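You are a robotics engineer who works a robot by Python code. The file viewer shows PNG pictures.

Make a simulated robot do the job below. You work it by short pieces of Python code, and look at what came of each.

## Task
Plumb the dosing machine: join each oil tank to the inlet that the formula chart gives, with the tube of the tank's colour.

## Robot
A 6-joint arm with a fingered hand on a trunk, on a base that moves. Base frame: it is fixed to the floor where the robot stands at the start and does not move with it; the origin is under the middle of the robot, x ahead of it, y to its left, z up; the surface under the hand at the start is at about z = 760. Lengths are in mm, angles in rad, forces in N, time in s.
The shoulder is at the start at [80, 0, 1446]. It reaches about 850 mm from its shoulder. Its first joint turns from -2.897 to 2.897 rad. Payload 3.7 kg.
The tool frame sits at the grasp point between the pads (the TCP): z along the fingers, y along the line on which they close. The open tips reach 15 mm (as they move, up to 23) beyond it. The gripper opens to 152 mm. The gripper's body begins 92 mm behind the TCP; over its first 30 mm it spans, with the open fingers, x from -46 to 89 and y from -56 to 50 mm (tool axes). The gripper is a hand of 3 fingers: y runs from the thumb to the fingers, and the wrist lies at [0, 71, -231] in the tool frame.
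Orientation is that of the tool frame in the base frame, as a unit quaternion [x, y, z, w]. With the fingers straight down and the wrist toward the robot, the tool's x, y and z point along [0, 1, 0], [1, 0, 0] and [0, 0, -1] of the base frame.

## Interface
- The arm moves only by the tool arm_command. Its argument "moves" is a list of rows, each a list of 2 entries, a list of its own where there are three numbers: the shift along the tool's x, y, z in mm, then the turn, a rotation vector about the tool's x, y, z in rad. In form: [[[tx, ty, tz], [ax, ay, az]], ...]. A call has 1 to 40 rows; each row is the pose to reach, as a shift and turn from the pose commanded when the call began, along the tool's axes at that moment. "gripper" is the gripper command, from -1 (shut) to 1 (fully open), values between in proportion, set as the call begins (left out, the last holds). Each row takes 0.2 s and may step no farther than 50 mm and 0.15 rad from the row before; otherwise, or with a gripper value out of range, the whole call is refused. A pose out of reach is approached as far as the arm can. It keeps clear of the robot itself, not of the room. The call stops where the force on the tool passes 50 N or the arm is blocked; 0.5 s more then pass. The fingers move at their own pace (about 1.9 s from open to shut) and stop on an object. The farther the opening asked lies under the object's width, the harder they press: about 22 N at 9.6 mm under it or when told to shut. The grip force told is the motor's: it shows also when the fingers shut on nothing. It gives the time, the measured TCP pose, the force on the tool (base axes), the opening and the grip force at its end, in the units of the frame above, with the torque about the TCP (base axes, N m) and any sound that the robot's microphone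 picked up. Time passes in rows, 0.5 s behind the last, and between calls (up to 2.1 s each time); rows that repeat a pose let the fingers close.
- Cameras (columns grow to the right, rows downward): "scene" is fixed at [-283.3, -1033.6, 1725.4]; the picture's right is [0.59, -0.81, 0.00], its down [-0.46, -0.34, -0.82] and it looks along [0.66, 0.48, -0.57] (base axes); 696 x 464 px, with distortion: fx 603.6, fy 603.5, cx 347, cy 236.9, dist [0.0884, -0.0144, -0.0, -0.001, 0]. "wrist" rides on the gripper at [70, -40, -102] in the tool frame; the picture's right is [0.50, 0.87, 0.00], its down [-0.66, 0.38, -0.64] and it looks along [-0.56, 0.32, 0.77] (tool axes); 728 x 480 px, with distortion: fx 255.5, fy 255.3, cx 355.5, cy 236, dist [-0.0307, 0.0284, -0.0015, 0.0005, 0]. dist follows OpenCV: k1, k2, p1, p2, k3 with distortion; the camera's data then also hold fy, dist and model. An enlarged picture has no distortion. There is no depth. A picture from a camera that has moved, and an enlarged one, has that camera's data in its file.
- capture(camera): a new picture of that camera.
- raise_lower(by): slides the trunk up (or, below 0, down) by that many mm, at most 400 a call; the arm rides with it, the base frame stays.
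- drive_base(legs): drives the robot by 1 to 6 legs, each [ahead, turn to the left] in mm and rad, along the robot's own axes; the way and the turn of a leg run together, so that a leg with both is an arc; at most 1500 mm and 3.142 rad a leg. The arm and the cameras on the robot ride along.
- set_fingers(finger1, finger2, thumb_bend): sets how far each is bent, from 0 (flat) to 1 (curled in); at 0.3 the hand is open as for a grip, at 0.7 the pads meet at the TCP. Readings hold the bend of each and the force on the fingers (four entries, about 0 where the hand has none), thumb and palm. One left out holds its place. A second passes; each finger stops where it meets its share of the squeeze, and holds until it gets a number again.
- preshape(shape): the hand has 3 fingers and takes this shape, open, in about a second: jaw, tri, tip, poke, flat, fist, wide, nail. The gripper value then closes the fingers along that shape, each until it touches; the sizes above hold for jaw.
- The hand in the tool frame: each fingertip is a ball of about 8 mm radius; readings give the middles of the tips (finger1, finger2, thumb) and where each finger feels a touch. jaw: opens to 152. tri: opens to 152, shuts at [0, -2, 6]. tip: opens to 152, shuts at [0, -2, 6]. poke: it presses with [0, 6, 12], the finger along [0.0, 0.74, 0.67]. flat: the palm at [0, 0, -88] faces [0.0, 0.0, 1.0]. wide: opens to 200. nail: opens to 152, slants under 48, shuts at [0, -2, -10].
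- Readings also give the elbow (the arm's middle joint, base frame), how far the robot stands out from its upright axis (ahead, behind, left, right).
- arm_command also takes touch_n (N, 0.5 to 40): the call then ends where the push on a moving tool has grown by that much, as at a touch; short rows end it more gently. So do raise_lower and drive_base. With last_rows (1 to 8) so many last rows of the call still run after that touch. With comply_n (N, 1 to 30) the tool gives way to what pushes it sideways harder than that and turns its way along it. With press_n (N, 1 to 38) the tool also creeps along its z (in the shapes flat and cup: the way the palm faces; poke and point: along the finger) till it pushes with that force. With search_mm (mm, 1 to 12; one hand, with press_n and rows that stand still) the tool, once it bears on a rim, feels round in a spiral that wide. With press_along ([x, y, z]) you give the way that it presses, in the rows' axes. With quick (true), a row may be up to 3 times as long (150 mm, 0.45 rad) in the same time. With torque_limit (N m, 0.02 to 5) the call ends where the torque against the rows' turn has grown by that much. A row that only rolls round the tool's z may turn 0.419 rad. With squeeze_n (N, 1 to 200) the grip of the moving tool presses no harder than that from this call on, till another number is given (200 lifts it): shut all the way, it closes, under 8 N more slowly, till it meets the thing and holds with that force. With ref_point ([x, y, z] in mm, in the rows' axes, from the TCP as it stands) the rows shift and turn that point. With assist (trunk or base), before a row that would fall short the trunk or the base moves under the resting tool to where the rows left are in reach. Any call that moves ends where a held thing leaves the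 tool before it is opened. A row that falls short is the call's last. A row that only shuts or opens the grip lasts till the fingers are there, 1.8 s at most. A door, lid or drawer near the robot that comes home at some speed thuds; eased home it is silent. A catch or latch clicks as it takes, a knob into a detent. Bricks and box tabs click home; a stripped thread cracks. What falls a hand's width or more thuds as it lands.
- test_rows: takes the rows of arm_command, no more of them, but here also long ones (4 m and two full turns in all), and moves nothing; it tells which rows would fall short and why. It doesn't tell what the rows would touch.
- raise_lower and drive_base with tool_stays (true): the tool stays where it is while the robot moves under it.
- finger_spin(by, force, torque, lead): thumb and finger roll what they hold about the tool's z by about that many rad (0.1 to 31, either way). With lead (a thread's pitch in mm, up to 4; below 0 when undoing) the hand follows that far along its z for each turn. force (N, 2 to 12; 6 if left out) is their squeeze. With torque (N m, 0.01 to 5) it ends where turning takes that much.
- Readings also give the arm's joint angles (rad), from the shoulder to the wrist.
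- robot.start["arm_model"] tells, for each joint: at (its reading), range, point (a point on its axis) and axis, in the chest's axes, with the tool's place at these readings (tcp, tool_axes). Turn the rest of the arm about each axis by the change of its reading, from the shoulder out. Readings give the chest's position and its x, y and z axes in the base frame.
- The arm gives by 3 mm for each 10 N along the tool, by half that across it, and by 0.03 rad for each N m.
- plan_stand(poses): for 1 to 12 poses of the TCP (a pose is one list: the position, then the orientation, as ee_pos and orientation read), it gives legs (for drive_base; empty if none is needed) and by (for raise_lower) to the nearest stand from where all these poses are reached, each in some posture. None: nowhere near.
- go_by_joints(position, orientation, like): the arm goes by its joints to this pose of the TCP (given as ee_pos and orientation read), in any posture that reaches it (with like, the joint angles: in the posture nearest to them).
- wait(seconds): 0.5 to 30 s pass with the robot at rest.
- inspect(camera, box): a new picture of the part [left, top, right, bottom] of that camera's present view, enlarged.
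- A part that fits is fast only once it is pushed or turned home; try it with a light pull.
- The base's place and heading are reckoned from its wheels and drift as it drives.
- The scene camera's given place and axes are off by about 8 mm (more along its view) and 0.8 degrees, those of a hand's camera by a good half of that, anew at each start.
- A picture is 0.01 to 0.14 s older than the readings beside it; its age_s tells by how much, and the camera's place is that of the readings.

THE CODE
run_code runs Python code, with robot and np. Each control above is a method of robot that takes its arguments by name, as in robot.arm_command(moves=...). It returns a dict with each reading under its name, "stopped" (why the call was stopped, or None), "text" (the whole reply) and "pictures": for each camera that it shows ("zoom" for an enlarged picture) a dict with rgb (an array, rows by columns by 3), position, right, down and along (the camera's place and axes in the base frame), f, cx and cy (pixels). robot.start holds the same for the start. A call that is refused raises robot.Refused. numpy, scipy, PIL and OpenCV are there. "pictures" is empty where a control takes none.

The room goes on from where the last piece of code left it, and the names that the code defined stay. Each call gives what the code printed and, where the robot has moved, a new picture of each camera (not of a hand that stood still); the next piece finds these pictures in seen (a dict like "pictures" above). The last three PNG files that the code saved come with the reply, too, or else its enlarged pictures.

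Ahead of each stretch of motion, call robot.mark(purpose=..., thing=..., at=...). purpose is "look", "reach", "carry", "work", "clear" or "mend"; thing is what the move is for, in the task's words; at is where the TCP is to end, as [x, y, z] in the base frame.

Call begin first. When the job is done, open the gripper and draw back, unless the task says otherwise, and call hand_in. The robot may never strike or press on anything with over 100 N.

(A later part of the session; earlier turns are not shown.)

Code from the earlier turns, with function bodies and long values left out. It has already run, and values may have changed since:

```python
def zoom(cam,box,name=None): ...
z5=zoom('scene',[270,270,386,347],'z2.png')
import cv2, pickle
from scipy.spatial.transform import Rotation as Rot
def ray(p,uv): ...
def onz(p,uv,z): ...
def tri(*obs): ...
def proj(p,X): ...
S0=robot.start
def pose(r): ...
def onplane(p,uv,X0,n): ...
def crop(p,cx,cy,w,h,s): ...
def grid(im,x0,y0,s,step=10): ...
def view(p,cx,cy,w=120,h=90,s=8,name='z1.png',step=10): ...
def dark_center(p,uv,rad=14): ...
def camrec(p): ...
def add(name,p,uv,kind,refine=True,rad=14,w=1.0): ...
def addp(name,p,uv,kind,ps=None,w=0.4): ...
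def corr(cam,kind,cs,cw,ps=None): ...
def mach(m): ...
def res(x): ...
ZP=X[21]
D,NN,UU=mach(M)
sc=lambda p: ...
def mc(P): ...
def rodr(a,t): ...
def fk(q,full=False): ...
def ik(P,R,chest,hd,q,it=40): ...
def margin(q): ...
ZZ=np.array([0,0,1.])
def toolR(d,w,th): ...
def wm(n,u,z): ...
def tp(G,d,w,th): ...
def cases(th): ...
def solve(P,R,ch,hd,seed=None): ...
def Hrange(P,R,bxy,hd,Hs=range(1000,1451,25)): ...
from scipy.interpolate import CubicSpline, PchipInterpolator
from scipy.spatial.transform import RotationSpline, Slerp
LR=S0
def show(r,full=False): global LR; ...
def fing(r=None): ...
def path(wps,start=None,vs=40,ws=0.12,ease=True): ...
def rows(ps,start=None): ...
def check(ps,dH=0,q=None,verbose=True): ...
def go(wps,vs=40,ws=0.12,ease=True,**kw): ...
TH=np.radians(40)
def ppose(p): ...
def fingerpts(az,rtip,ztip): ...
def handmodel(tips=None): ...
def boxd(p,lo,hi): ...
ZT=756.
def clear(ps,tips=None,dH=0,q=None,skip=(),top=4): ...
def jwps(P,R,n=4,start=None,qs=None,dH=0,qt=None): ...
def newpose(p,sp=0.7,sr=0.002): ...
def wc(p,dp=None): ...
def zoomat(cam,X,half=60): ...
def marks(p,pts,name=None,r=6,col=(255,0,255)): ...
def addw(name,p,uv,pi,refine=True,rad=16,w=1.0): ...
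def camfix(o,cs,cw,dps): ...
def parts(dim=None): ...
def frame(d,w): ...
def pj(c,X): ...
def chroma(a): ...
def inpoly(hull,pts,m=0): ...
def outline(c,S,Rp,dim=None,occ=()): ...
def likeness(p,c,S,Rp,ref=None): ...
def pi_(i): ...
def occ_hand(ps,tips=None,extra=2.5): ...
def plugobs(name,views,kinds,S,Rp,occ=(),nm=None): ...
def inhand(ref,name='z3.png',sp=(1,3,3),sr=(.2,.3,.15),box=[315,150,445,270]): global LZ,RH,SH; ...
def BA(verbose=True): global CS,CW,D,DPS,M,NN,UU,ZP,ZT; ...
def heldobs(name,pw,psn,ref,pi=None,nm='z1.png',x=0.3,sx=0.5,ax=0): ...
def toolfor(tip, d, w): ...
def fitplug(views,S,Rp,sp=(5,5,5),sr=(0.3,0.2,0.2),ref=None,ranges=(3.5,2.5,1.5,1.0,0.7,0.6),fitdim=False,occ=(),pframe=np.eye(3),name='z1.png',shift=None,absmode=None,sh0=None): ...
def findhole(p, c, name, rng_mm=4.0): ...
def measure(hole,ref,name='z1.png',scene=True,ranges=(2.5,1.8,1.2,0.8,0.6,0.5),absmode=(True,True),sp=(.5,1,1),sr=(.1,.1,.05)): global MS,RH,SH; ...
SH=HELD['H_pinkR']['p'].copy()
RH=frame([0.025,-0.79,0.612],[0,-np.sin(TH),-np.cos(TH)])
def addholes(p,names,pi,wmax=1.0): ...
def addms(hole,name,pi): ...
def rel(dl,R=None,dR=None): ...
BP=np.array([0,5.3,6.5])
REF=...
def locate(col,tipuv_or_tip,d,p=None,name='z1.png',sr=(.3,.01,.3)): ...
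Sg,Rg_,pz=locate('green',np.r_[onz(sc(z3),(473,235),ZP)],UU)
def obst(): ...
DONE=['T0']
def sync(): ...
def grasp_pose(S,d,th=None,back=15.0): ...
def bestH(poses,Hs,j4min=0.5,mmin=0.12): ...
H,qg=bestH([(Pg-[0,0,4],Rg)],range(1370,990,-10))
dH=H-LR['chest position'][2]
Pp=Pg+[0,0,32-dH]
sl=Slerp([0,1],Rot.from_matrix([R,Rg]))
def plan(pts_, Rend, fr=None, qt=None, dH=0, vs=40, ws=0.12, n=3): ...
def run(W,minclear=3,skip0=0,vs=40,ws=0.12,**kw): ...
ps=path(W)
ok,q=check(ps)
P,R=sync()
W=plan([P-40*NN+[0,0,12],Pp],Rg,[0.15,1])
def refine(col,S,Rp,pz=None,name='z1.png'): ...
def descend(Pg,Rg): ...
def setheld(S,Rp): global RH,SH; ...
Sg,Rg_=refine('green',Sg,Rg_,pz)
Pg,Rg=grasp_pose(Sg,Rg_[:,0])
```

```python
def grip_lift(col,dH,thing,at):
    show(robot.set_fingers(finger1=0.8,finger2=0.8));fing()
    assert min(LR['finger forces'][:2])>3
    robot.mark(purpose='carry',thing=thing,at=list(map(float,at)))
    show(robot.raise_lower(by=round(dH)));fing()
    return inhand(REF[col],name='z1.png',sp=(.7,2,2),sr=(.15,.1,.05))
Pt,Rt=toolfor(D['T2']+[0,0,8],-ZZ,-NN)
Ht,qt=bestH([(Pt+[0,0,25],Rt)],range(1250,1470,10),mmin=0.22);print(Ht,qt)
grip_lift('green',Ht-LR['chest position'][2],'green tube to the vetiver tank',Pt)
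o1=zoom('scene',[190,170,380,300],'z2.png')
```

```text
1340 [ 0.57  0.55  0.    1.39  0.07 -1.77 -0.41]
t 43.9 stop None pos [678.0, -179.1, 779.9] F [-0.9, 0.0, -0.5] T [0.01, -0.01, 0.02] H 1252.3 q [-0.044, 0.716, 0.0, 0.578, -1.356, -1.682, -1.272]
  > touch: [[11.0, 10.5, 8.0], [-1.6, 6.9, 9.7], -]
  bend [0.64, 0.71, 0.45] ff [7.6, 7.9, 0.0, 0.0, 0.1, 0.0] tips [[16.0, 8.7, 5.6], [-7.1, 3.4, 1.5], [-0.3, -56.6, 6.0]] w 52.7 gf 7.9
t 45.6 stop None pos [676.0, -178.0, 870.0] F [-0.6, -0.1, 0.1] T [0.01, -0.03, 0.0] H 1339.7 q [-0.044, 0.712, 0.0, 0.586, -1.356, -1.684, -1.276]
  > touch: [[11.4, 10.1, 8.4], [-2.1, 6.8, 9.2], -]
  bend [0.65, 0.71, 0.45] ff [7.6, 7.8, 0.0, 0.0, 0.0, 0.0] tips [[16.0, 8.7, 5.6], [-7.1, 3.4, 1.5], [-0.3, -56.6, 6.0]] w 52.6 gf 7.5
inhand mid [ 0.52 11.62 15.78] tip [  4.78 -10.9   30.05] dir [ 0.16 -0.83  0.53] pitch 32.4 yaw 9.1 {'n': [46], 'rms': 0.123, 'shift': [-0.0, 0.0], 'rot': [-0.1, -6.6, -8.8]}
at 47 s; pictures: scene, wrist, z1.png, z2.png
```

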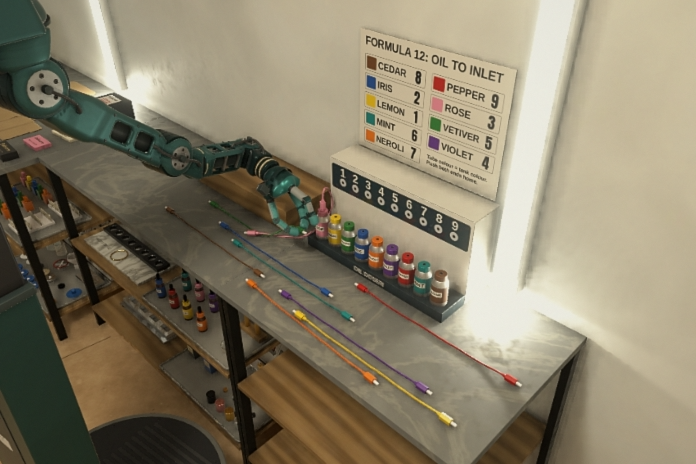

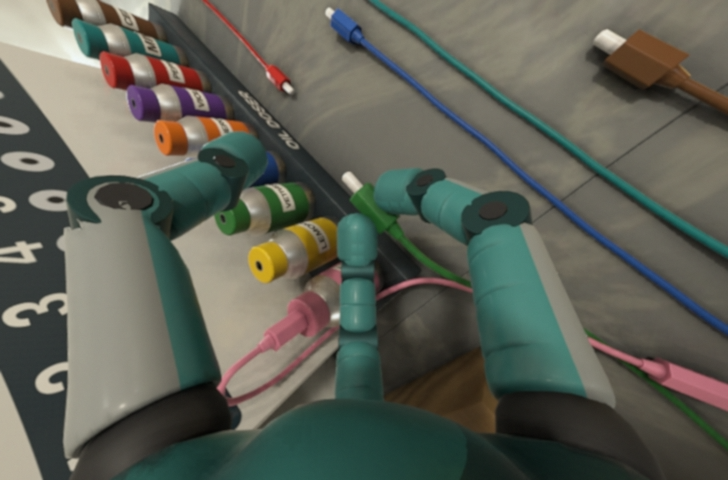

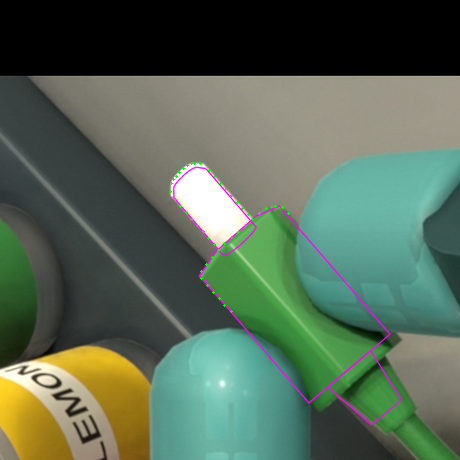

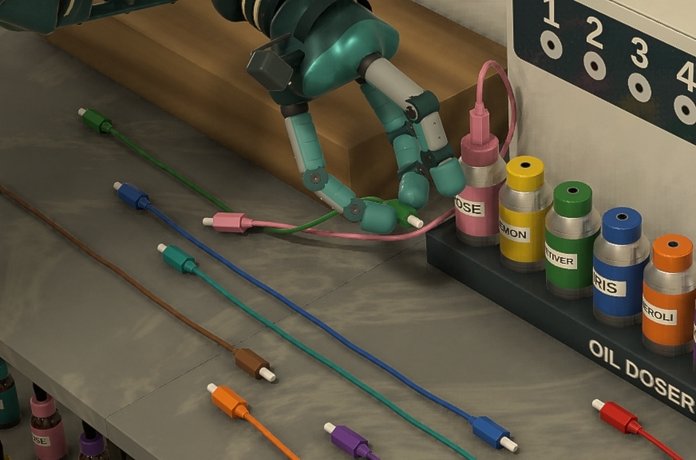

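```python
def inhand(ref,name='z1.png',scene=True,sp=(.7,2,2),sr=(.25,.15,.15),reset=False,absmode=(False,False)):
    global SH,RH,LZ
    LZ=zoom('wrist',[315,150,445,270]);Pc,Rc=ppose(LZ);LR['ee_pos']=Pc.tolist();LR['orientation']=Rot.from_matrix(Rc).as_quat().tolist()
    t=np.array(LR['fingertips']);xm=(t[0,0]+t[1,0])/2
    if reset:
        RH=frame([0,-np.cos(TH),np.sin(TH)],[0,-np.sin(TH),-np.cos(TH)]);SH=np.array([xm+0.2,9.6,9.6])+15*RH[:,0]
    else: SH=SH+[xm+0.2-(SH-15*RH[:,0])[0],0,0]
    views=[(LZ,wc(LZ))]
    if scene: e=zoomat('scene',Pc+Rc@SH,58);views.append((e,sc(e)))
    S,Rp,inf=fitplug(views,Pc+Rc@SH,Rc@RH,sp=sp,sr=sr,pframe=Rc,occ=occ_hand((Pc,Rc),extra=0.5),ref=ref,name=name,shift=[.01,1.5][:len(views)],ranges=(4,3.5,2.5,1.5,1,.7,.6),absmode=list(absmode))
    SH,RH=Rc.T@(S-Pc),Rc.T@Rp
    print('inhand mid',SH-15*RH[:,0],'tip',SH+12*RH[:,0],'pitch %.1f yaw %.1f'%(np.degrees(np.arctan2(RH[2,0],-RH[1,0])),np.degrees(np.arcsin(RH[0,0]))),pi_(inf))
    return S,Rp
inhand(REF['green'],reset=True)
Pt,Rt=toolfor(D['T2']+[0,0,8],-ZZ,-NN);P,R=pose(LR)
W=plan([wm(-70,-140,925),Pt-22*NN+[0,0,22],Pt],Rt,[0.4,0.93,1]);ps=path(W);ok,q=check(ps);clear(ps)
```

```text
inhand mid [ 3.42 10.05 10.54] tip [  7.65 -12.72  24.42] pitch 31.4 yaw 9.0 {'n': [46, 54], 'rms': 0.054, 'shift': [-0.0, 0.0, 2.29, 1.17], 'rot': [8.4, -9.2, -8.4]}
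rows 19 ok True margin 0.13 maxstep 0.18 min|j6| 1.50 elbow z 1042 end [ 0.54  0.42  0.    1.44 -0.02 -1.5  -0.41]
  clear [('th6', 'tanks', np.float64(10.9), 18), ('th6', 'caps', np.float64(16.8), 18), ('th5', 'tanks', np.float64(17.3), 18), ('th5', 'caps', np.float64(23.0), 18)]
at 47 s; pictures: z1.png
```

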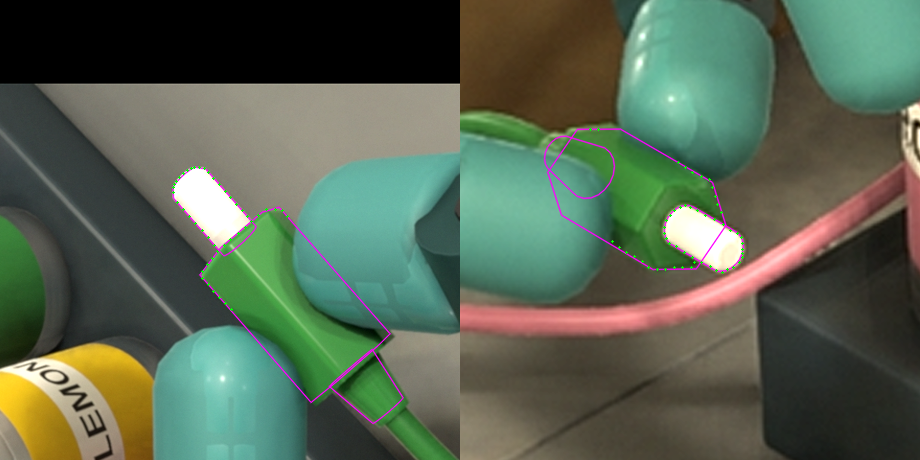

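```python
_outline0=outline
CURIMG={}
def outline(c,S,Rp,dim=None,occ=()):
    im=CURIMG.get((round(c['f'],1),round(c['cx'],1),round(c['cy'],1)))
    if im is None or not len(occ): return _outline0(c,S,Rp,dim,occ)
    out,U,Hh,ppm=_outline0(c,S,Rp,dim,[(a,r-5.5) for a,r in occ]);keep=[]
    for o in out:
        q=(o[4]+np.outer([0.6,1.2],o[5])*ppm).round().astype(int);q=np.clip(q,0,[im.shape[1]-1,im.shape[0]-1])
        if not im[q[:,1],q[:,0]].any(): keep.append(o)
    return keep,U,Hh,ppm
_fit0=fitplug
def fitplug(views,S,Rp,**kw):
    CURIMG.clear()
    if kw.get('ref') is not REF['teal']:
        for p,c in views:
            a=cv2.GaussianBlur(p['rgb'],(0,0),1).astype(float)+4
            CURIMG[(round(c['f'],1),round(c['cx'],1),round(c['cy'],1))]=(a[...,1]>1.22*a[...,0])&(a[...,2]>0.74*a[...,1])&(a[...,2]<1.12*a[...,1])
    return _fit0(views,S,Rp,**kw)
inhand(REF['green'],name='z3.png')
Pt,Rt=toolfor(D['T2']+[0,0,8],-ZZ,-NN);P,R=pose(LR)
W=plan([wm(-70,-140,925),Pt-22*NN+[0,0,22],Pt],Rt,[0.4,0.93,1]);run(W);fing()
off=measure('T2',REF['green'])
o1=zoom('scene',[190,170,380,300],'z2.png')
```

```text
inhand mid [4.79 9.35 7.89] tip [  8.72 -13.31  22.04] pitch 32.0 yaw 8.4 {'n': [49, 52], 'rms': 0.056, 'shift': [0.0, -0.0, 0.57, -0.64], 'rot': [5.1, 0.7, 0.5]}
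rows 19 ok True margin 0.12 maxstep 0.18 min|j6| 1.51 elbow z 1045 end [ 0.54  0.44  0.    1.42 -0.01 -1.51 -0.41]
  clear [('th6', 'tanks', np.float64(8.8), 18), ('th6', 'caps', np.float64(14.8), 18), ('th5', 'tanks', np.float64(15.3), 18)]
t 50.9 stop None pos [733.7, -277.0, 905.5] F [0.4, 0.1, -0.7] T [0.0, 0.0, 0.04] H 1339.7 q [0.546, 0.429, 0.0, 1.429, -0.012, -1.508, -0.41]
  > touch: [[10.8, 10.6, 7.9], [-1.8, 7.1, 9.6], -]
  bend [0.65, 0.71, 0.45] ff [7.5, 7.6, 0.0, 0.1, 0.0, 0.0] tips [[16.0, 8.7, 5.6], [-7.1, 3.4, 1.5], [-0.3, -56.6, 6.0]] w 52.6 gf 7.1
inhand tip [  8.42 -13.38  22.14] pitch 31.1 yaw 7.5 {'n': [47, 24], 'rms': 0.061, 'shift': [0.0, -0.0, -2.16, 1.33], 'rot': [2.3, -0.6, 1.0]} hole w 0.21 r 3.60 s 0.70 r 3.18
  hole-tip (n,u,z) wrist+pose [  3.02  -0.91 -10.67]
  hole-tip (n,u,z) two views  [  1.15  -1.99 -10.12] skew [0.8, 0.8] [0.7, 0.7]
  plug dir (n,u,z) [-0.01  0.02 -1.  ] pose [ 732.78 -278.4   906.29] [733.7, -277.0, 905.5]
at 51 s; pictures: scene, wrist, z3.png, z1.png, z2.png
```

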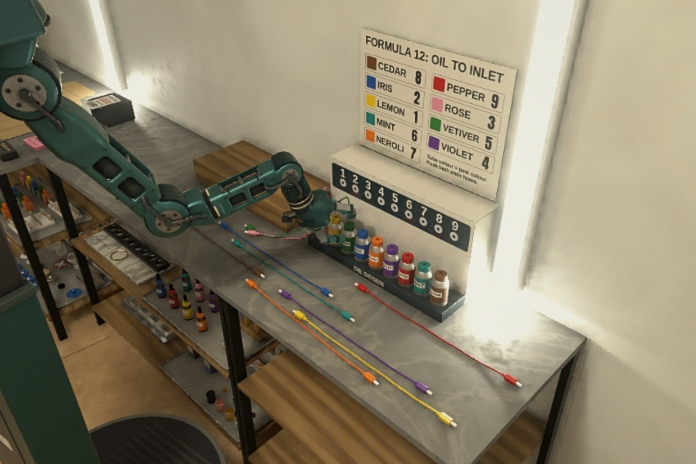

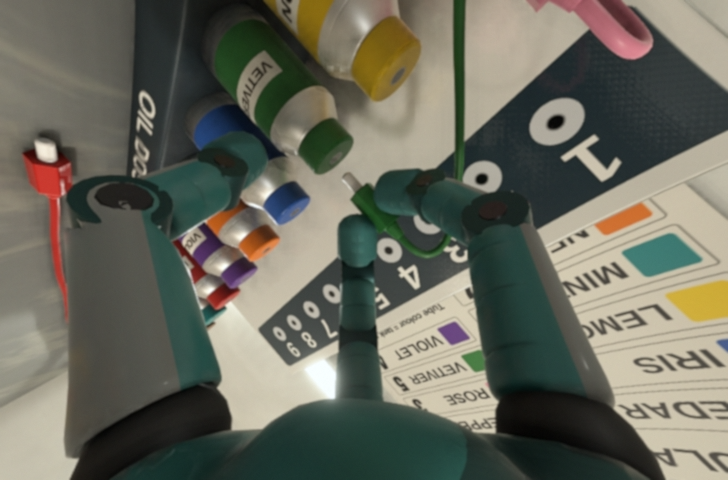

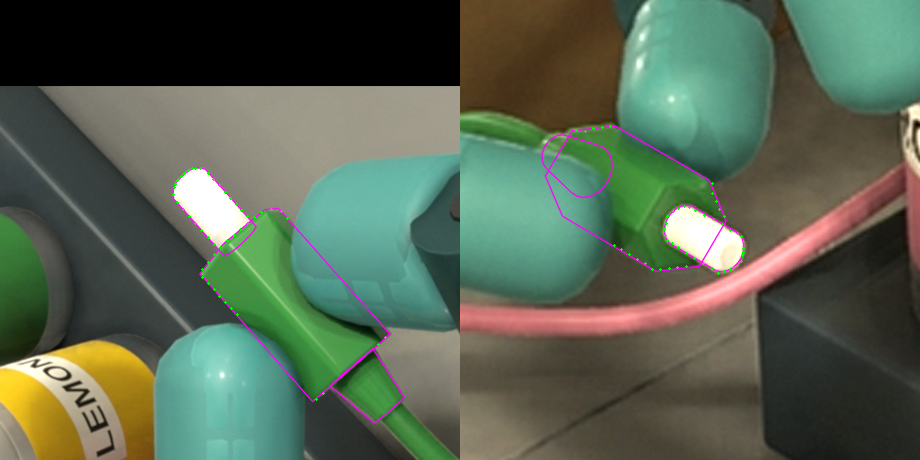

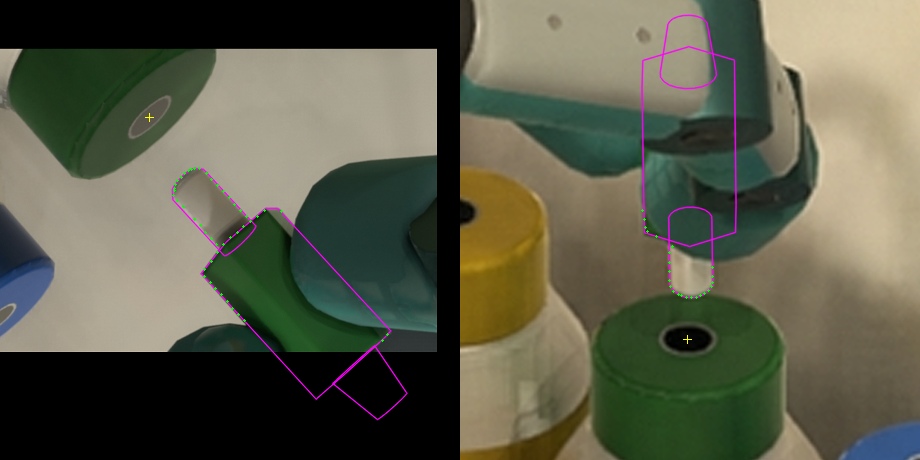

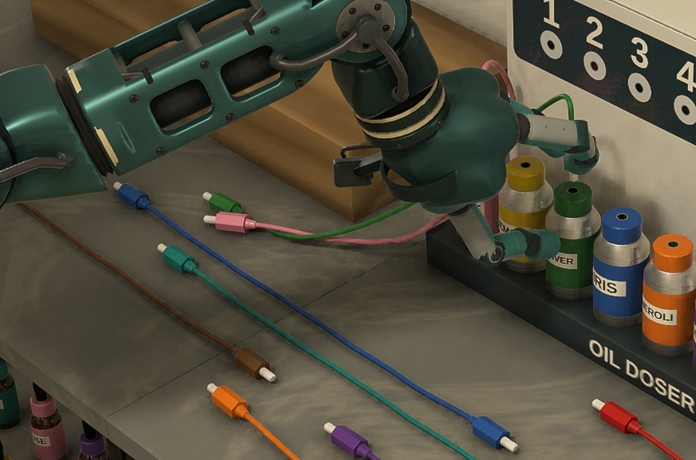

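```python
def start_in(hole,off,thing):
    ax=-ZZ if hole[0]=='T' else NN;lat=off-ax*(off@ax);gap=off@ax
    robot.mark(purpose='work',thing=thing,at=(MS['P']+off+7*ax).tolist())
    dl=[lat*0.7+ax*min(2,gap-4),lat+ax*max(gap-4,min(3,gap-3))]+[lat+ax*(gap+s) for s in (-2,0,2,4,6,7.5,9,10.5,12)]
    show(robot.arm_command(moves=rel(dl),touch_n=4));fing()
    f1=zoom('wrist',[300,140,450,260],'z1.png');f2=zoomat('scene',D[hole],58)
    Pc,Rc=ppose(f1);print('moved',(Pc-MS['P'])@ax-gap,'deep by the arm')
    uv=pj(sc(f2),D[hole]).astype(int);view(f2,uv[0],uv[1]-20,150,130,4,'z2.png',step=1000)
    return f1,f2
f1,f2=start_in('T2',off,'green tube into the vetiver tank')
```

```text
t 53.4 stop stopped in row 10: the force on the tool changed by as much as was asked; the commanded pose now lies on the row's line, as far along as the tool got pos [736.1, -276.2, 890.2] F [-1.1, 0.5, -0.4] T [0.02, 0.01, 0.03] H 1339.6 q [0.543, 0.428, 0.0, 1.374, -0.014, -1.447, -0.407]
  > touch: [[10.7, 8.9, 8.3], [-2.0, 6.6, 10.2], -]
  bend [0.65, 0.71, 0.45] ff [8.1, 7.9, 0.1, 0.0, 0.1, 0.0] tips [[16.0, 8.7, 5.6], [-7.0, 4.4, 1.1], [-0.3, -56.6, 6.0]] w 52.4 gf 8.0
moved 6.995384939939299 deep by the arm
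at 53 s; pictures: scene, wrist, z1.png, z2.png
```

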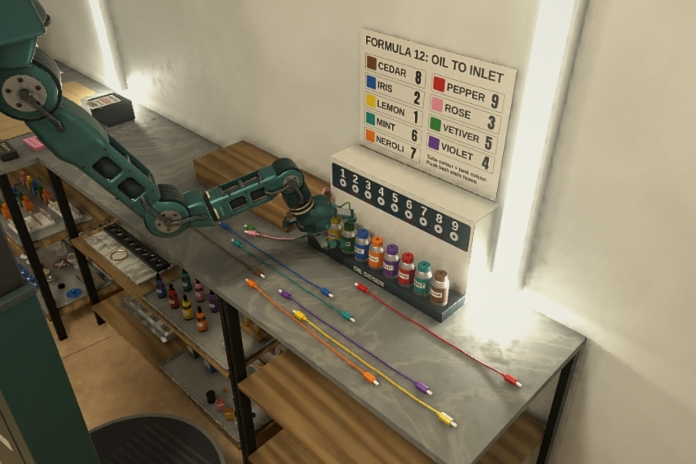

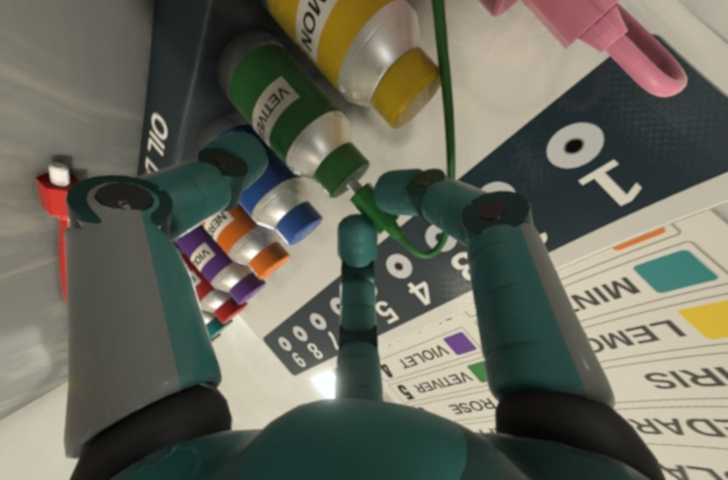

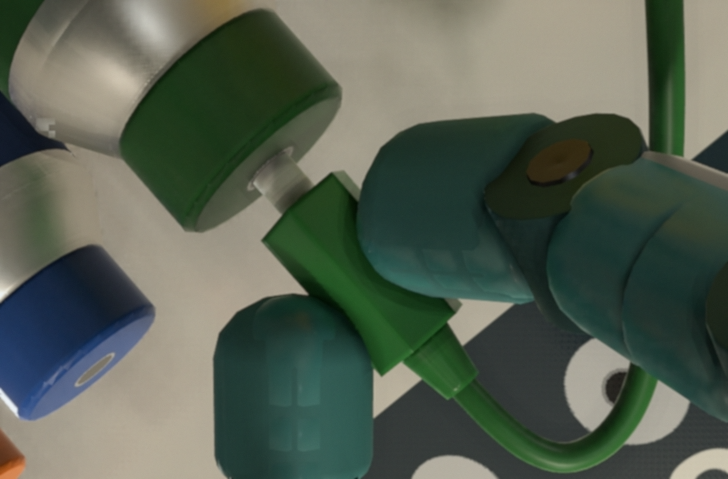

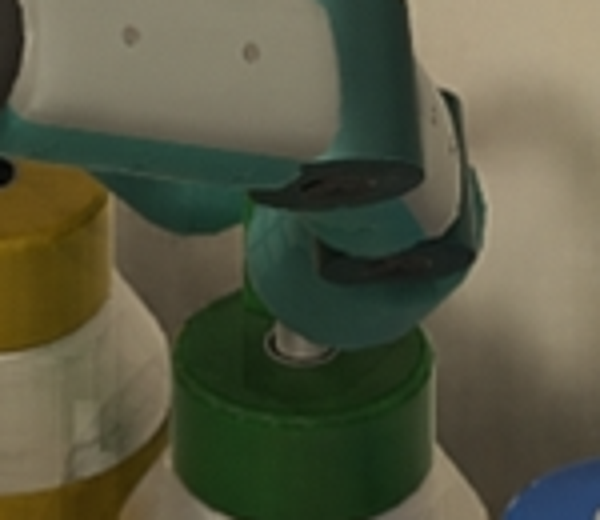

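```python
def loosen(hole,col,w):
    global PS
    ax=-ZZ if hole[0]=='T' else NN
    show(robot.set_fingers(finger1=0.625,finger2=0.625))
    f3=zoom('wrist',[310,150,460,270]);Pc,Rc=ppose(f3);cw_=wc(f3)
    # the pose at the approach (checked on the hole) plus the reading's change
    Sg=Pc+Rc@SH
    S,Rp,inf=fitplug([(f3,cw_)],Sg,Rc@RH,sp=(.7,2,2),pframe=Rc,sr=(.3,.1,.1),occ=occ_hand((Pc,Rc),extra=0.5)+[(Sg+ax*13.5,8)],ref=REF[col],name='z1.png',ranges=(3,2,1.5,1,.7,.6),absmode=[True])
    m3=lambda v:np.array([v@NN,v@UU,v[2]])
    print('shoulder-hole',m3(S-D[hole]),'moved in hand',Rc.T@(S-Sg),'dir',m3(Rp[:,0]),pi_(inf))
    Rn=toolR(ax,w,np.radians(38));tgt=S-32.5*(0.5*Rp[:,0]+0.5*ax)
    PS=dict(P=Pc,R=Rc,Pn=tgt-Rn@BP,Rn=Rn,S=S,ax=ax)
def behind():
    Pc,Rc,Pn,Rn=PS['P'],PS['R'],PS['Pn'],PS['Rn']
    ps=path([(Pn,Rn)],start=(Pc,Rc),vs=12,ws=0.08,ease=False)
    show(robot.arm_command(moves=rows(ps,start=(Pc,Rc))))
    show(robot.set_fingers(finger1=0.8,finger2=0.8));fing()
def looks(hole,n1='z2.png',n2='z3.png'):
    f3=zoom('wrist',[290,130,460,270],n1);f2=zoomat('scene',D[hole],58);uv=pj(sc(f2),D[hole]).astype(int);view(f2,uv[0],uv[1]-(30 if hole[0]=='T' else 0),180,150,3,n2,step=1000);return f3
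loosen('T2','green',-NN)
```

```text
t 54.4 stop None pos [736.0, -276.8, 889.1] F [-0.4, -0.3, 0.5] T [-0.02, 0.0, 0.02] H 1339.7 q [0.541, 0.424, 0.0, 1.379, -0.016, -1.449, -0.405]
shoulder-hole [0.71 0.92 6.63] moved in hand [-0.97 -0.21  0.93] dir [-0.   -0.01 -1.  ] {'n': [49], 'rms': 0.059, 'shift': [0.0, -0.0], 'rot': [5.6, -0.4, -2.0]}
at 54 s; pictures: scene, wrist, z1.png
```

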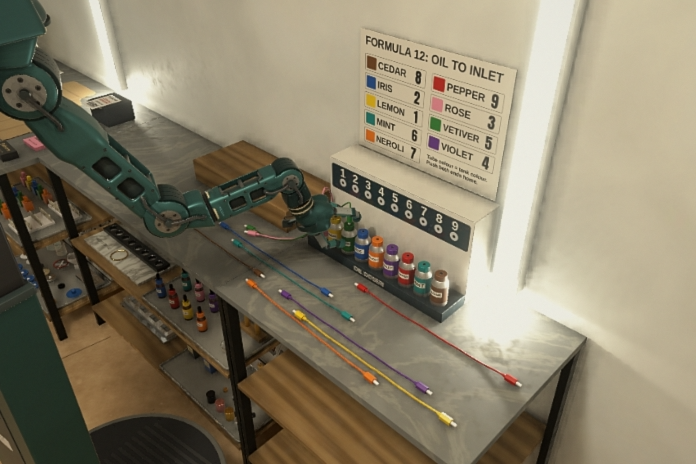

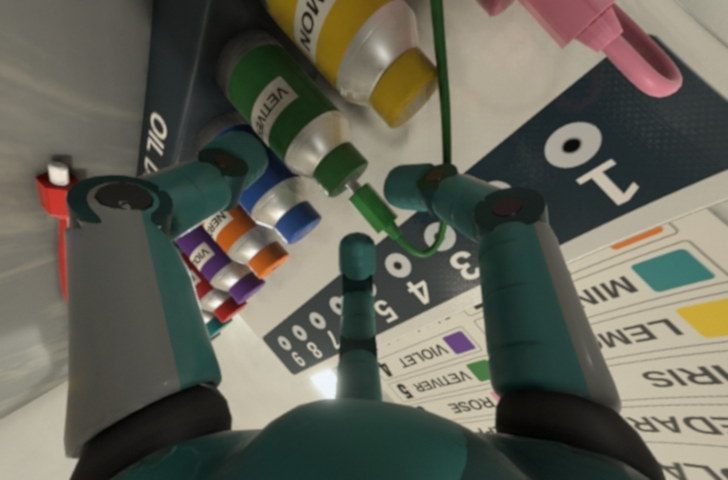

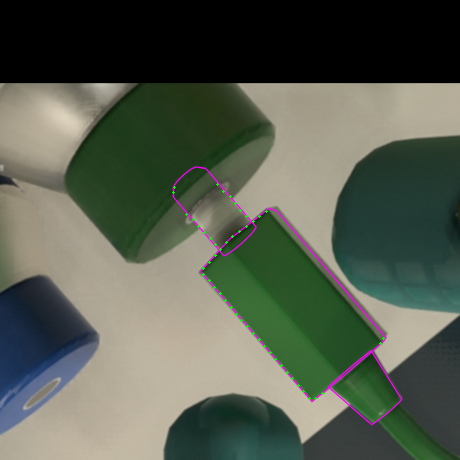

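```python
behind();f3=looks('T2')
```

```text
t 55.5 stop None pos [741.4, -273.9, 909.9] F [0.3, -0.7, -0.5] T [0.03, 0.03, -0.01] H 1339.7 q [0.576, 0.56, 0.0, 1.295, 0.089, -1.676, -0.424]
t 56.5 stop None pos [741.6, -273.9, 910.6] F [0.9, 1.3, 1.9] T [0.02, -0.01, 0.02] H 1339.7 q [0.576, 0.56, 0.0, 1.297, 0.091, -1.676, -0.424]
  > touch: [[5.6, -1.6, 9.6], -, -]
  bend [0.72, 0.72, 0.45] ff [3.3, 0.1, 0.1, 0.0, 0.0, 0.1] tips [[7.3, 3.8, 0.8], [-7.1, 4.6, 0.0], [-0.3, -56.6, 6.0]] w 45.6 gf 1.9
at 57 s; pictures: scene, wrist, z2.png, z3.png
```

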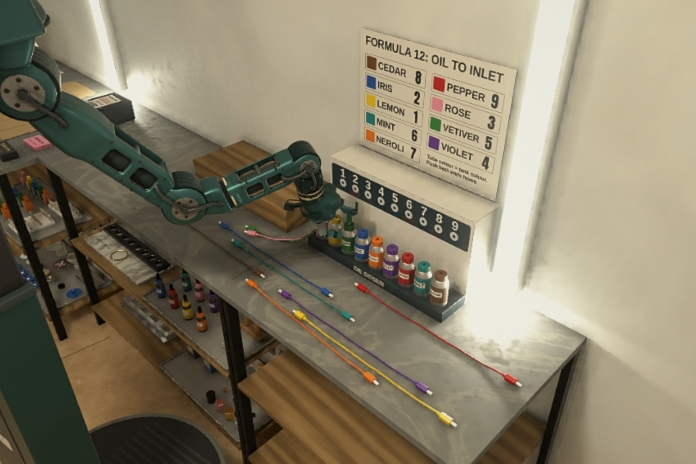

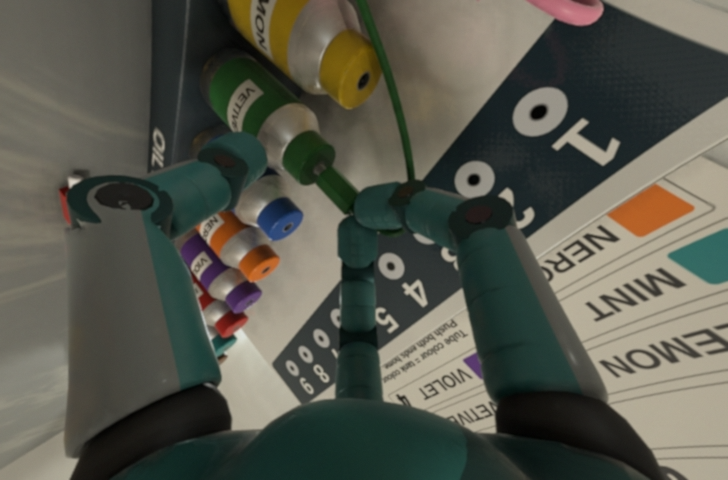

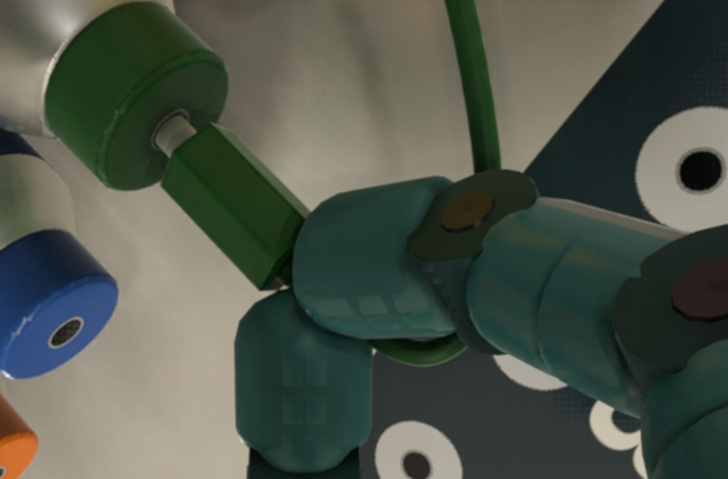

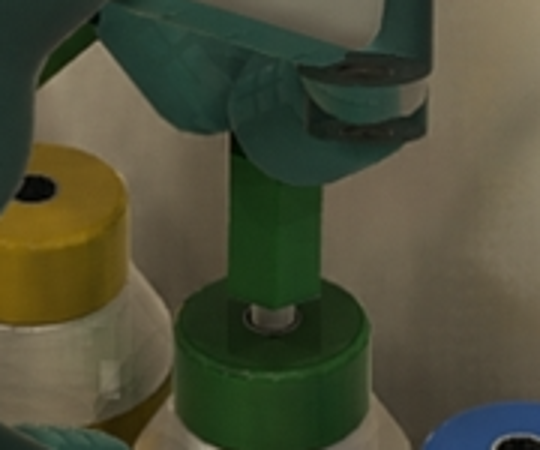

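```python
def press(hole,f=18,L=24):
    ax=PS['ax'];Pa,Ra=sync()
    r=show(robot.arm_command(moves=rel([ax*s for s in np.linspace(L/10,L,10)],R=Ra),touch_n=f))
    Pb,_=sync();print('went %.1f'%((Pb-Pa)@ax));return 'snap' in r['text']
def tug():
    ax=PS['ax'];Pa,Ra=pose(LR)
    show(robot.arm_command(moves=rel([-ax*s for s in (5,9,11)],R=Ra)))
if press('T2'): tug();DONE.append('T2')
f3=looks('T2')
o1=zoom('scene',[200,200,316,277],'z1.png')
```

```text
t 59.6 stop stopped in row 10: the force on the tool changed by as much as was asked; the commanded pose now lies on the row's line, as far along as the tool got pos [742.7, -273.0, 903.0] F [0.8, 2.6, 3.5] T [0.06, -0.02, 0.05] H 1339.0 q [0.576, 0.55, 0.0, 1.278, 0.093, -1.632, -0.431]
  > touch: [[6.3, -0.4, 8.3], [-5.8, -1.5, 8.0], -]
  > heard: snap
went 9.0
t 60.7 stop stopped in row 3: the held thing left the tool; the commanded pose is now the measured one pos [739.5, -274.1, 903.2] F [1.1, 0.2, -2.1] T [0.04, -0.02, -0.03] H 1339.8 q [0.574, 0.55, 0.0, 1.288, 0.086, -1.653, -0.421]
  > touch: [[6.5, -2.0, 9.1], -, -]
at 61 s; pictures: scene, wrist, z2.png, z3.png, z1.png
```

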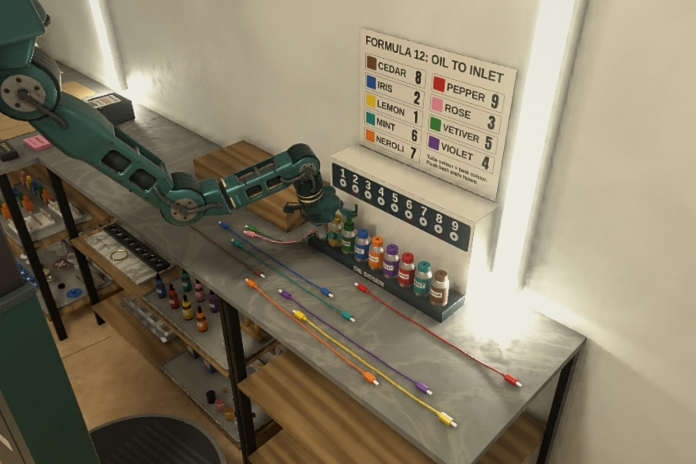

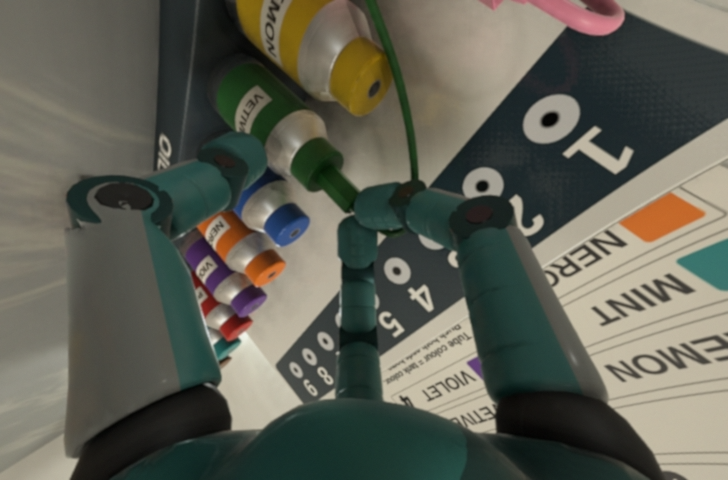

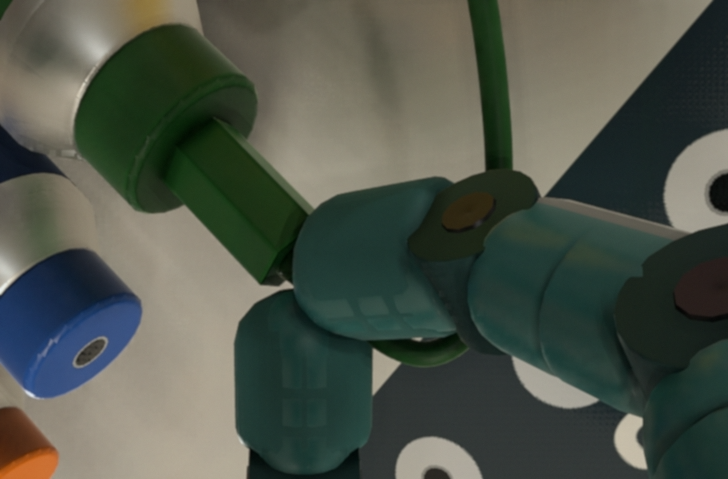

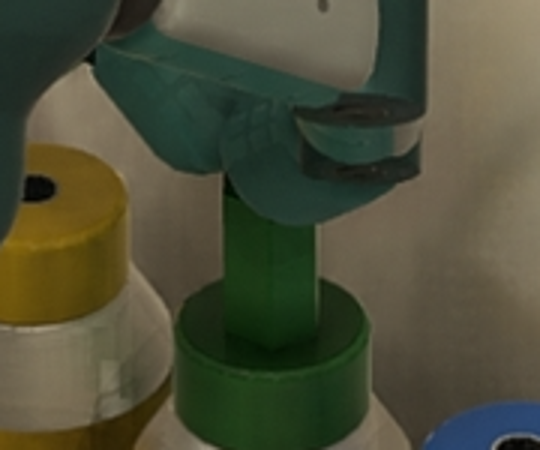

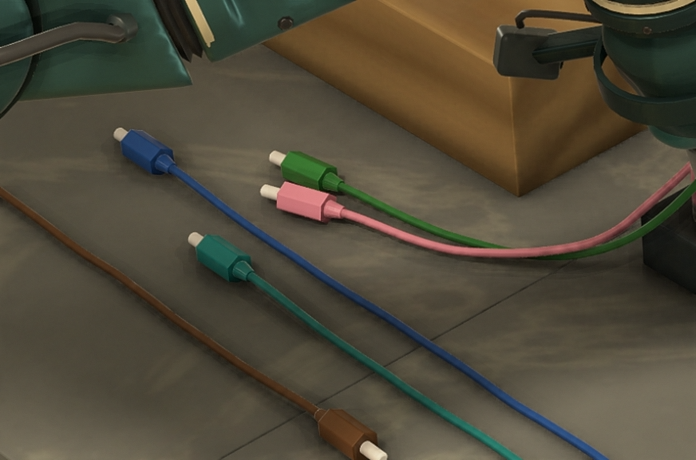

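```python
def loc2(col,p,tip,tail,name=None,sr=(.3,.01,.3)):
    a=onz(sc(p),tip,ZP);b=onz(sc(p),tail,ZP);d=(a-b)/np.linalg.norm(a-b)
    return locate(col,a,d,name=name,sr=sr)
PL={}
PL['pinkL']=loc2('pink',o1,(264,190),(343,214),'z1.png')
PL['greenL']=loc2('green',o1,(273,156),(343,188),'z2.png')
PL['blueL']=loc2('blue',o1,(118,133),(173,170))
PL['tealL']=loc2('teal',o1,(192,238),(251,276))
a,b=PL['pinkL'],PL['greenL'];print('green in pink frame',a[1].T@(b[0]-a[0]),np.degrees(np.arcsin((a[1].T@b[1][:,0])[1])))
o2=zoom('scene',[240,180,400,290],'z3.png')
```

```text
pink S [674.61  22.73 766.72] m [-115.1  -380.79  766.72] dir n,u -0.316 -0.949 {'n': [74], 'rms': 0.071, 'shift': [0.0, 0.0], 'rot': [5.0, -0.1, 1.0]}
green S [695.81  38.75 766.72] m [ -96.33 -399.59  766.72] dir n,u -0.17 -0.985 {'n': [61], 'rms': 0.072, 'shift': [0.0, 0.0], 'rot': [11.8, -0.1, 2.1]}
blue S [664.53 113.5  766.72] m [-137.69 -469.28  766.72] dir n,u 0.012 -1.0 {'n': [68], 'rms': 0.054, 'shift': [0.0, -0.0], 'rot': [0.2, 0.0, 0.3]}
teal S [623.63  21.69 766.72] m [-165.44 -372.67  766.72] dir n,u 0.01 -1.0 {'n': [68], 'rms': 0.051, 'shift': [0.0, -0.0], 'rot': [-0.3, 0.0, -1.1]}
green in pink frame [ 11.9  -23.67   2.05] -8.598547087098899
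at 61 s; pictures: z1.png, z2.png, z3.png
```

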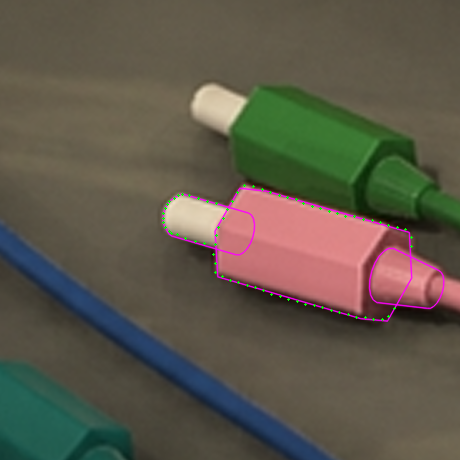

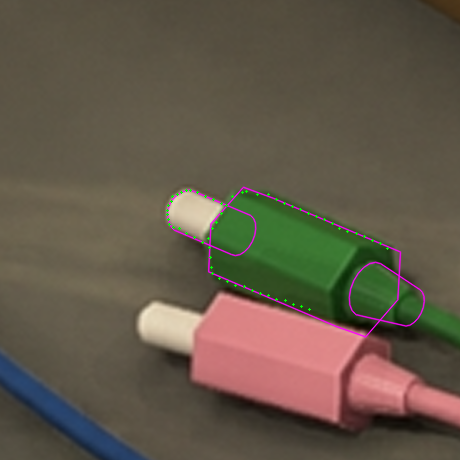

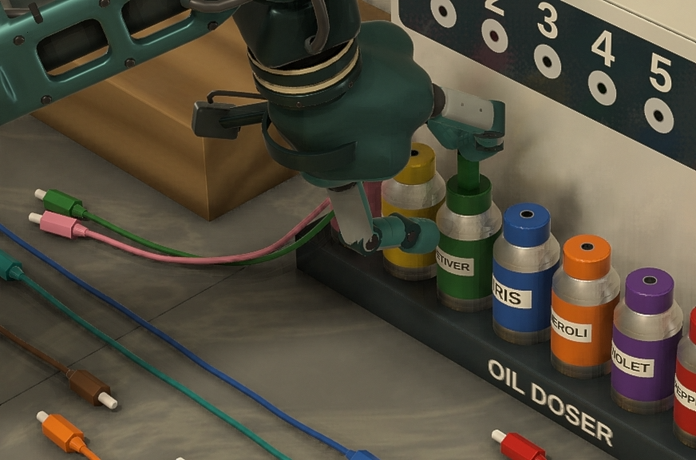

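```python
Sb,Rb,pzb=loc2('blue',z5,(377,159),(300,110),'z1.png')
def to_pick(S,Rp,thing,fingers=(0.64,0.64),thumb=None,retreat=None,hover=24,th=None,yaw=0,back=15,Hmax=1400,via=(),H=None,dry=False,prev=None):
    global PG
    d=rodr(ZZ,yaw)@Rp[:,0];Pg,Rg=grasp_pose(S-back*Rp[:,0]*[1,1,0]+15*d*[1,1,0],d,th)
    if H is None: H,qg=bestH([(Pg-[0,0,4],Rg)],range(Hmax,990,-10))
    dH=H-LR['chest position'][2];Pp=Pg+[0,0,hover-dH];PG=dict(P=Pg,R=Rg,yaw=yaw,back=back,th=th,H=H)
    P,R=sync();pts_=([P+retreat] if retreat is not None else [])+list(via)+[Pp]
    fr=None if retreat is None else [0.1]+list(np.linspace(0.1,1,len(pts_))[1:])
    W=plan(pts_,Rg,fr);ps=path(W);ok,q=check(ps);c=clear(ps[2:]);print('H',H,'dH',dH,'at grasp');clear([(Pg+[0,0,hover],Rg),(Pg,Rg)],dH=dH,q=q,top=5,skip=[(f+str(i),'bench') for f in('f1','f2') for i in range(7)])
    if dry: return
    assert ok and c>3
    if retreat is not None: robot.mark(purpose='clear',thing=prev or thing,at=(P+retreat).tolist())
    if fingers: 
        kw=dict(finger1=fingers[0],finger2=fingers[1]);kw.update({} if thumb is None else dict(thumb_bend=thumb));show(robot.set_fingers(**kw))
    robot.mark(purpose='reach',thing=thing,at=Pg.tolist())
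    P,R=sync();run(plan(pts_,Rg,fr),skip0=2)
    if abs(dH)>4: show(robot.raise_lower(by=round(dH)))
    fing()
to_pick(Sb,Rb,'blue tube, right plug',fingers=(0.645,0.645),retreat=-40*NN+[0,0,14],prev='green tube at the vetiver tank')
Sb,Rb=refine('blue',Sb,Rb,pzb,name='z2.png')
```

```text
blue S [ 598.99 -324.27  766.72] m [-141.76  -26.64  766.72] dir n,u -0.006 1.0 {'n': [82], 'rms': 0.051, 'shift': [0.0, -0.0], 'rot': [-2.2, -0.1, -0.8]}
rows 19 ok True margin 0.09 maxstep 0.14 min|j6| 1.42 elbow z 1041 end [ 0.25  0.49  0.    0.83 -1.43 -1.42 -1.34]
  clear [('f26', 'plugT2', np.float64(44.0), 0), ('f25', 'plugT2', np.float64(45.1), 0), ('f16', 'plugT2', np.float64(45.5), 0), ('f15', 'plugT2', np.float64(47.0), 0)]
H 1320 dH -19.799999999999955 at grasp
  clear [('th6', 'bench', np.float64(43.8), 1), ('th5', 'bench', np.float64(49.4), 1), ('th4', 'bench', np.float64(57.6), 1), ('body', 'bench', np.float64(59.9), 1), ('f22', 'plinth', np.float64(61.3), 1)]
t 61.7 stop None pos [741.4, -274.0, 903.1] F [-1.2, -0.6, 1.0] T [0.01, 0.0, 0.04] H 1339.8 q [0.574, 0.552, 0.0, 1.29, 0.086, -1.655, -0.419]
rows 19 ok True margin 0.09 maxstep 0.14 min|j6| 1.42 elbow z 1041 end [ 0.25  0.49  0.    0.83 -1.43 -1.42 -1.34]
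  clear [('f26', 'plugT2', np.float64(36.8), 0), ('f16', 'plugT2', np.float64(40.0), 0), ('f25', 'plugT2', np.float64(40.9), 0)]
t 65.9 stop None pos [599.1, -309.4, 824.3] F [0.5, -0.3, 0.4] T [0.01, -0.01, 0.03] H 1339.8 q [0.257, 0.475, 0.0, 0.852, -1.424, -1.419, -1.358]
t 66.9 stop None pos [598.6, -310.2, 804.1] F [-0.3, 0.5, -1.0] T [-0.03, -0.01, 0.0] H 1320.0 q [0.257, 0.471, 0.0, 0.859, -1.422, -1.419, -1.36]
  bend [0.64, 0.65, 0.45] ff [0.1, 0.1, 0.0, 0.0, 0.0, 0.0] tips [[17.4, 10.2, 5.0], [-16.3, 8.9, 6.0], [-0.3, -56.6, 6.0]] w 53.8 gf 0.0
numpy/_core/fromnumeric.py:3860: RuntimeWarning: Mean of empty slice.
  return _methods._mean(a, axis=axis, dtype=dtype,
numpy/_core/_methods.py:144: RuntimeWarning: invalid value encountered in scalar divide
  ret = ret.dtype.type(ret / rcount)
refined by [0. 0. 0.] {'n': [0], 'rms': nan, 'shift': [0.0, 0.0], 'rot': [0.0, 0.0, 0.0]}
at 67 s; pictures: scene, wrist, z1.png, z2.png
```

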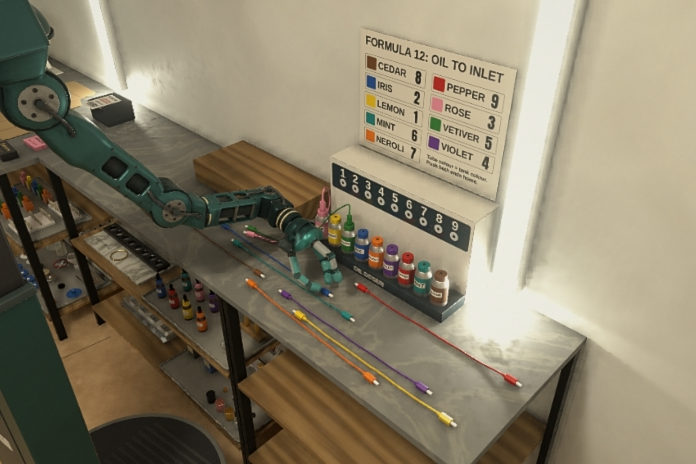

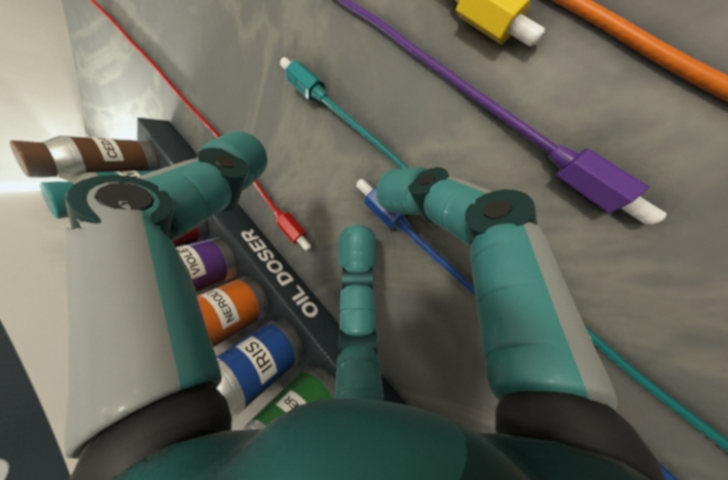

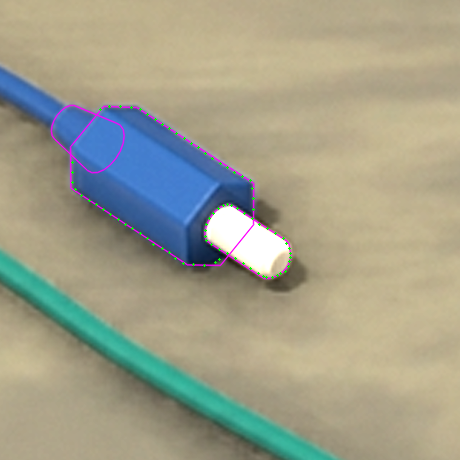

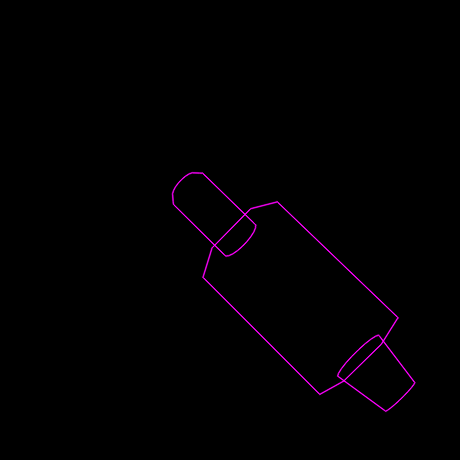

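```python
SCB=S0['pictures']['scene']
def zoomat(cam,X,half=60):
    base=robot.capture(camera='wrist')['pictures']['wrist'] if cam=='wrist' else SCB
    c=wc(base) if cam=='wrist' else sc(base)
    u,v=proj(c,X);W,H=(728,480) if cam=='wrist' else (696,464)
    hw=half;hh=half*H/W
    u=np.clip(u,hw,W-hw);v=np.clip(v,hh,H-hh)
    return zoom(cam,[int(u-hw),int(v-hh),int(u+hw),int(v+hh)])
def down(col,S,Rp,side=0.0):
    d=rodr(ZZ,PG['yaw'])@Rp[:,0];Pg,Rg=grasp_pose(S-PG['back']*Rp[:,0]*[1,1,0]+15*d*[1,1,0],d,PG['th'])
    descend(Pg+side*Rg[:,0],Rg);setheld(S,Rp)
    global SH,RH
    LZ=zoom('wrist',[315,150,445,270]);Pc,Rc=ppose(LZ)
    S2,R2,inf=fitplug([(LZ,wc(LZ))],S,Rp,sp=(3,3,1),sr=(.1,.02,.1),occ=occ_hand((Pc,Rc),extra=0.5),ref=REF[col],name='z2.png')
    SH,RH=Rc.T@(S2-Pc),Rc.T@R2;print('between fingers: mid',SH-15*RH[:,0],'dir',RH[:,0],pi_(inf))
Sb,Rb=refine('blue',Sb,Rb,pzb,name='z1.png')
down('blue',Sb,Rb,side=-0.7)
```

```text
refined by [ 0.2  -0.1   0.05] {'n': [56], 'rms': 0.069, 'shift': [0.0, -0.0], 'rot': [0.3, -0.1, -0.7]}
rows 9 ok True margin 0.44 maxstep 0.10 min|j6| 1.40 elbow z 1037 end [ 0.25  0.61  0.    0.47 -1.46 -1.4  -1.1 ]
t 69.1 stop stopped in row 8: the force on the tool changed by as much as was asked; the commanded pose now lies on the row's line, as far along as the tool got pos [603.7, -313.2, 781.6] F [0.3, 0.1, 2.3] T [0.03, 0.05, -0.02] H 1320.0 q [0.258, 0.59, 0.0, 0.536, -1.457, -1.408, -1.145]
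  > touch: [[13.2, 12.8, 17.2], [-14.0, 13.7, 14.9], -]
  z over plan 1.3 [1.6, 0.4, 0.0, 0.0, 0.0, 0.0]
between fingers: mid [ 1.91 10.03  9.18] dir [-0.   -0.77  0.64] {'n': [56], 'rms': 0.057, 'shift': [0.0, -0.0], 'rot': [0.6, 0.2, 0.0]}
at 69 s; pictures: scene, wrist, z1.png, z2.png
```

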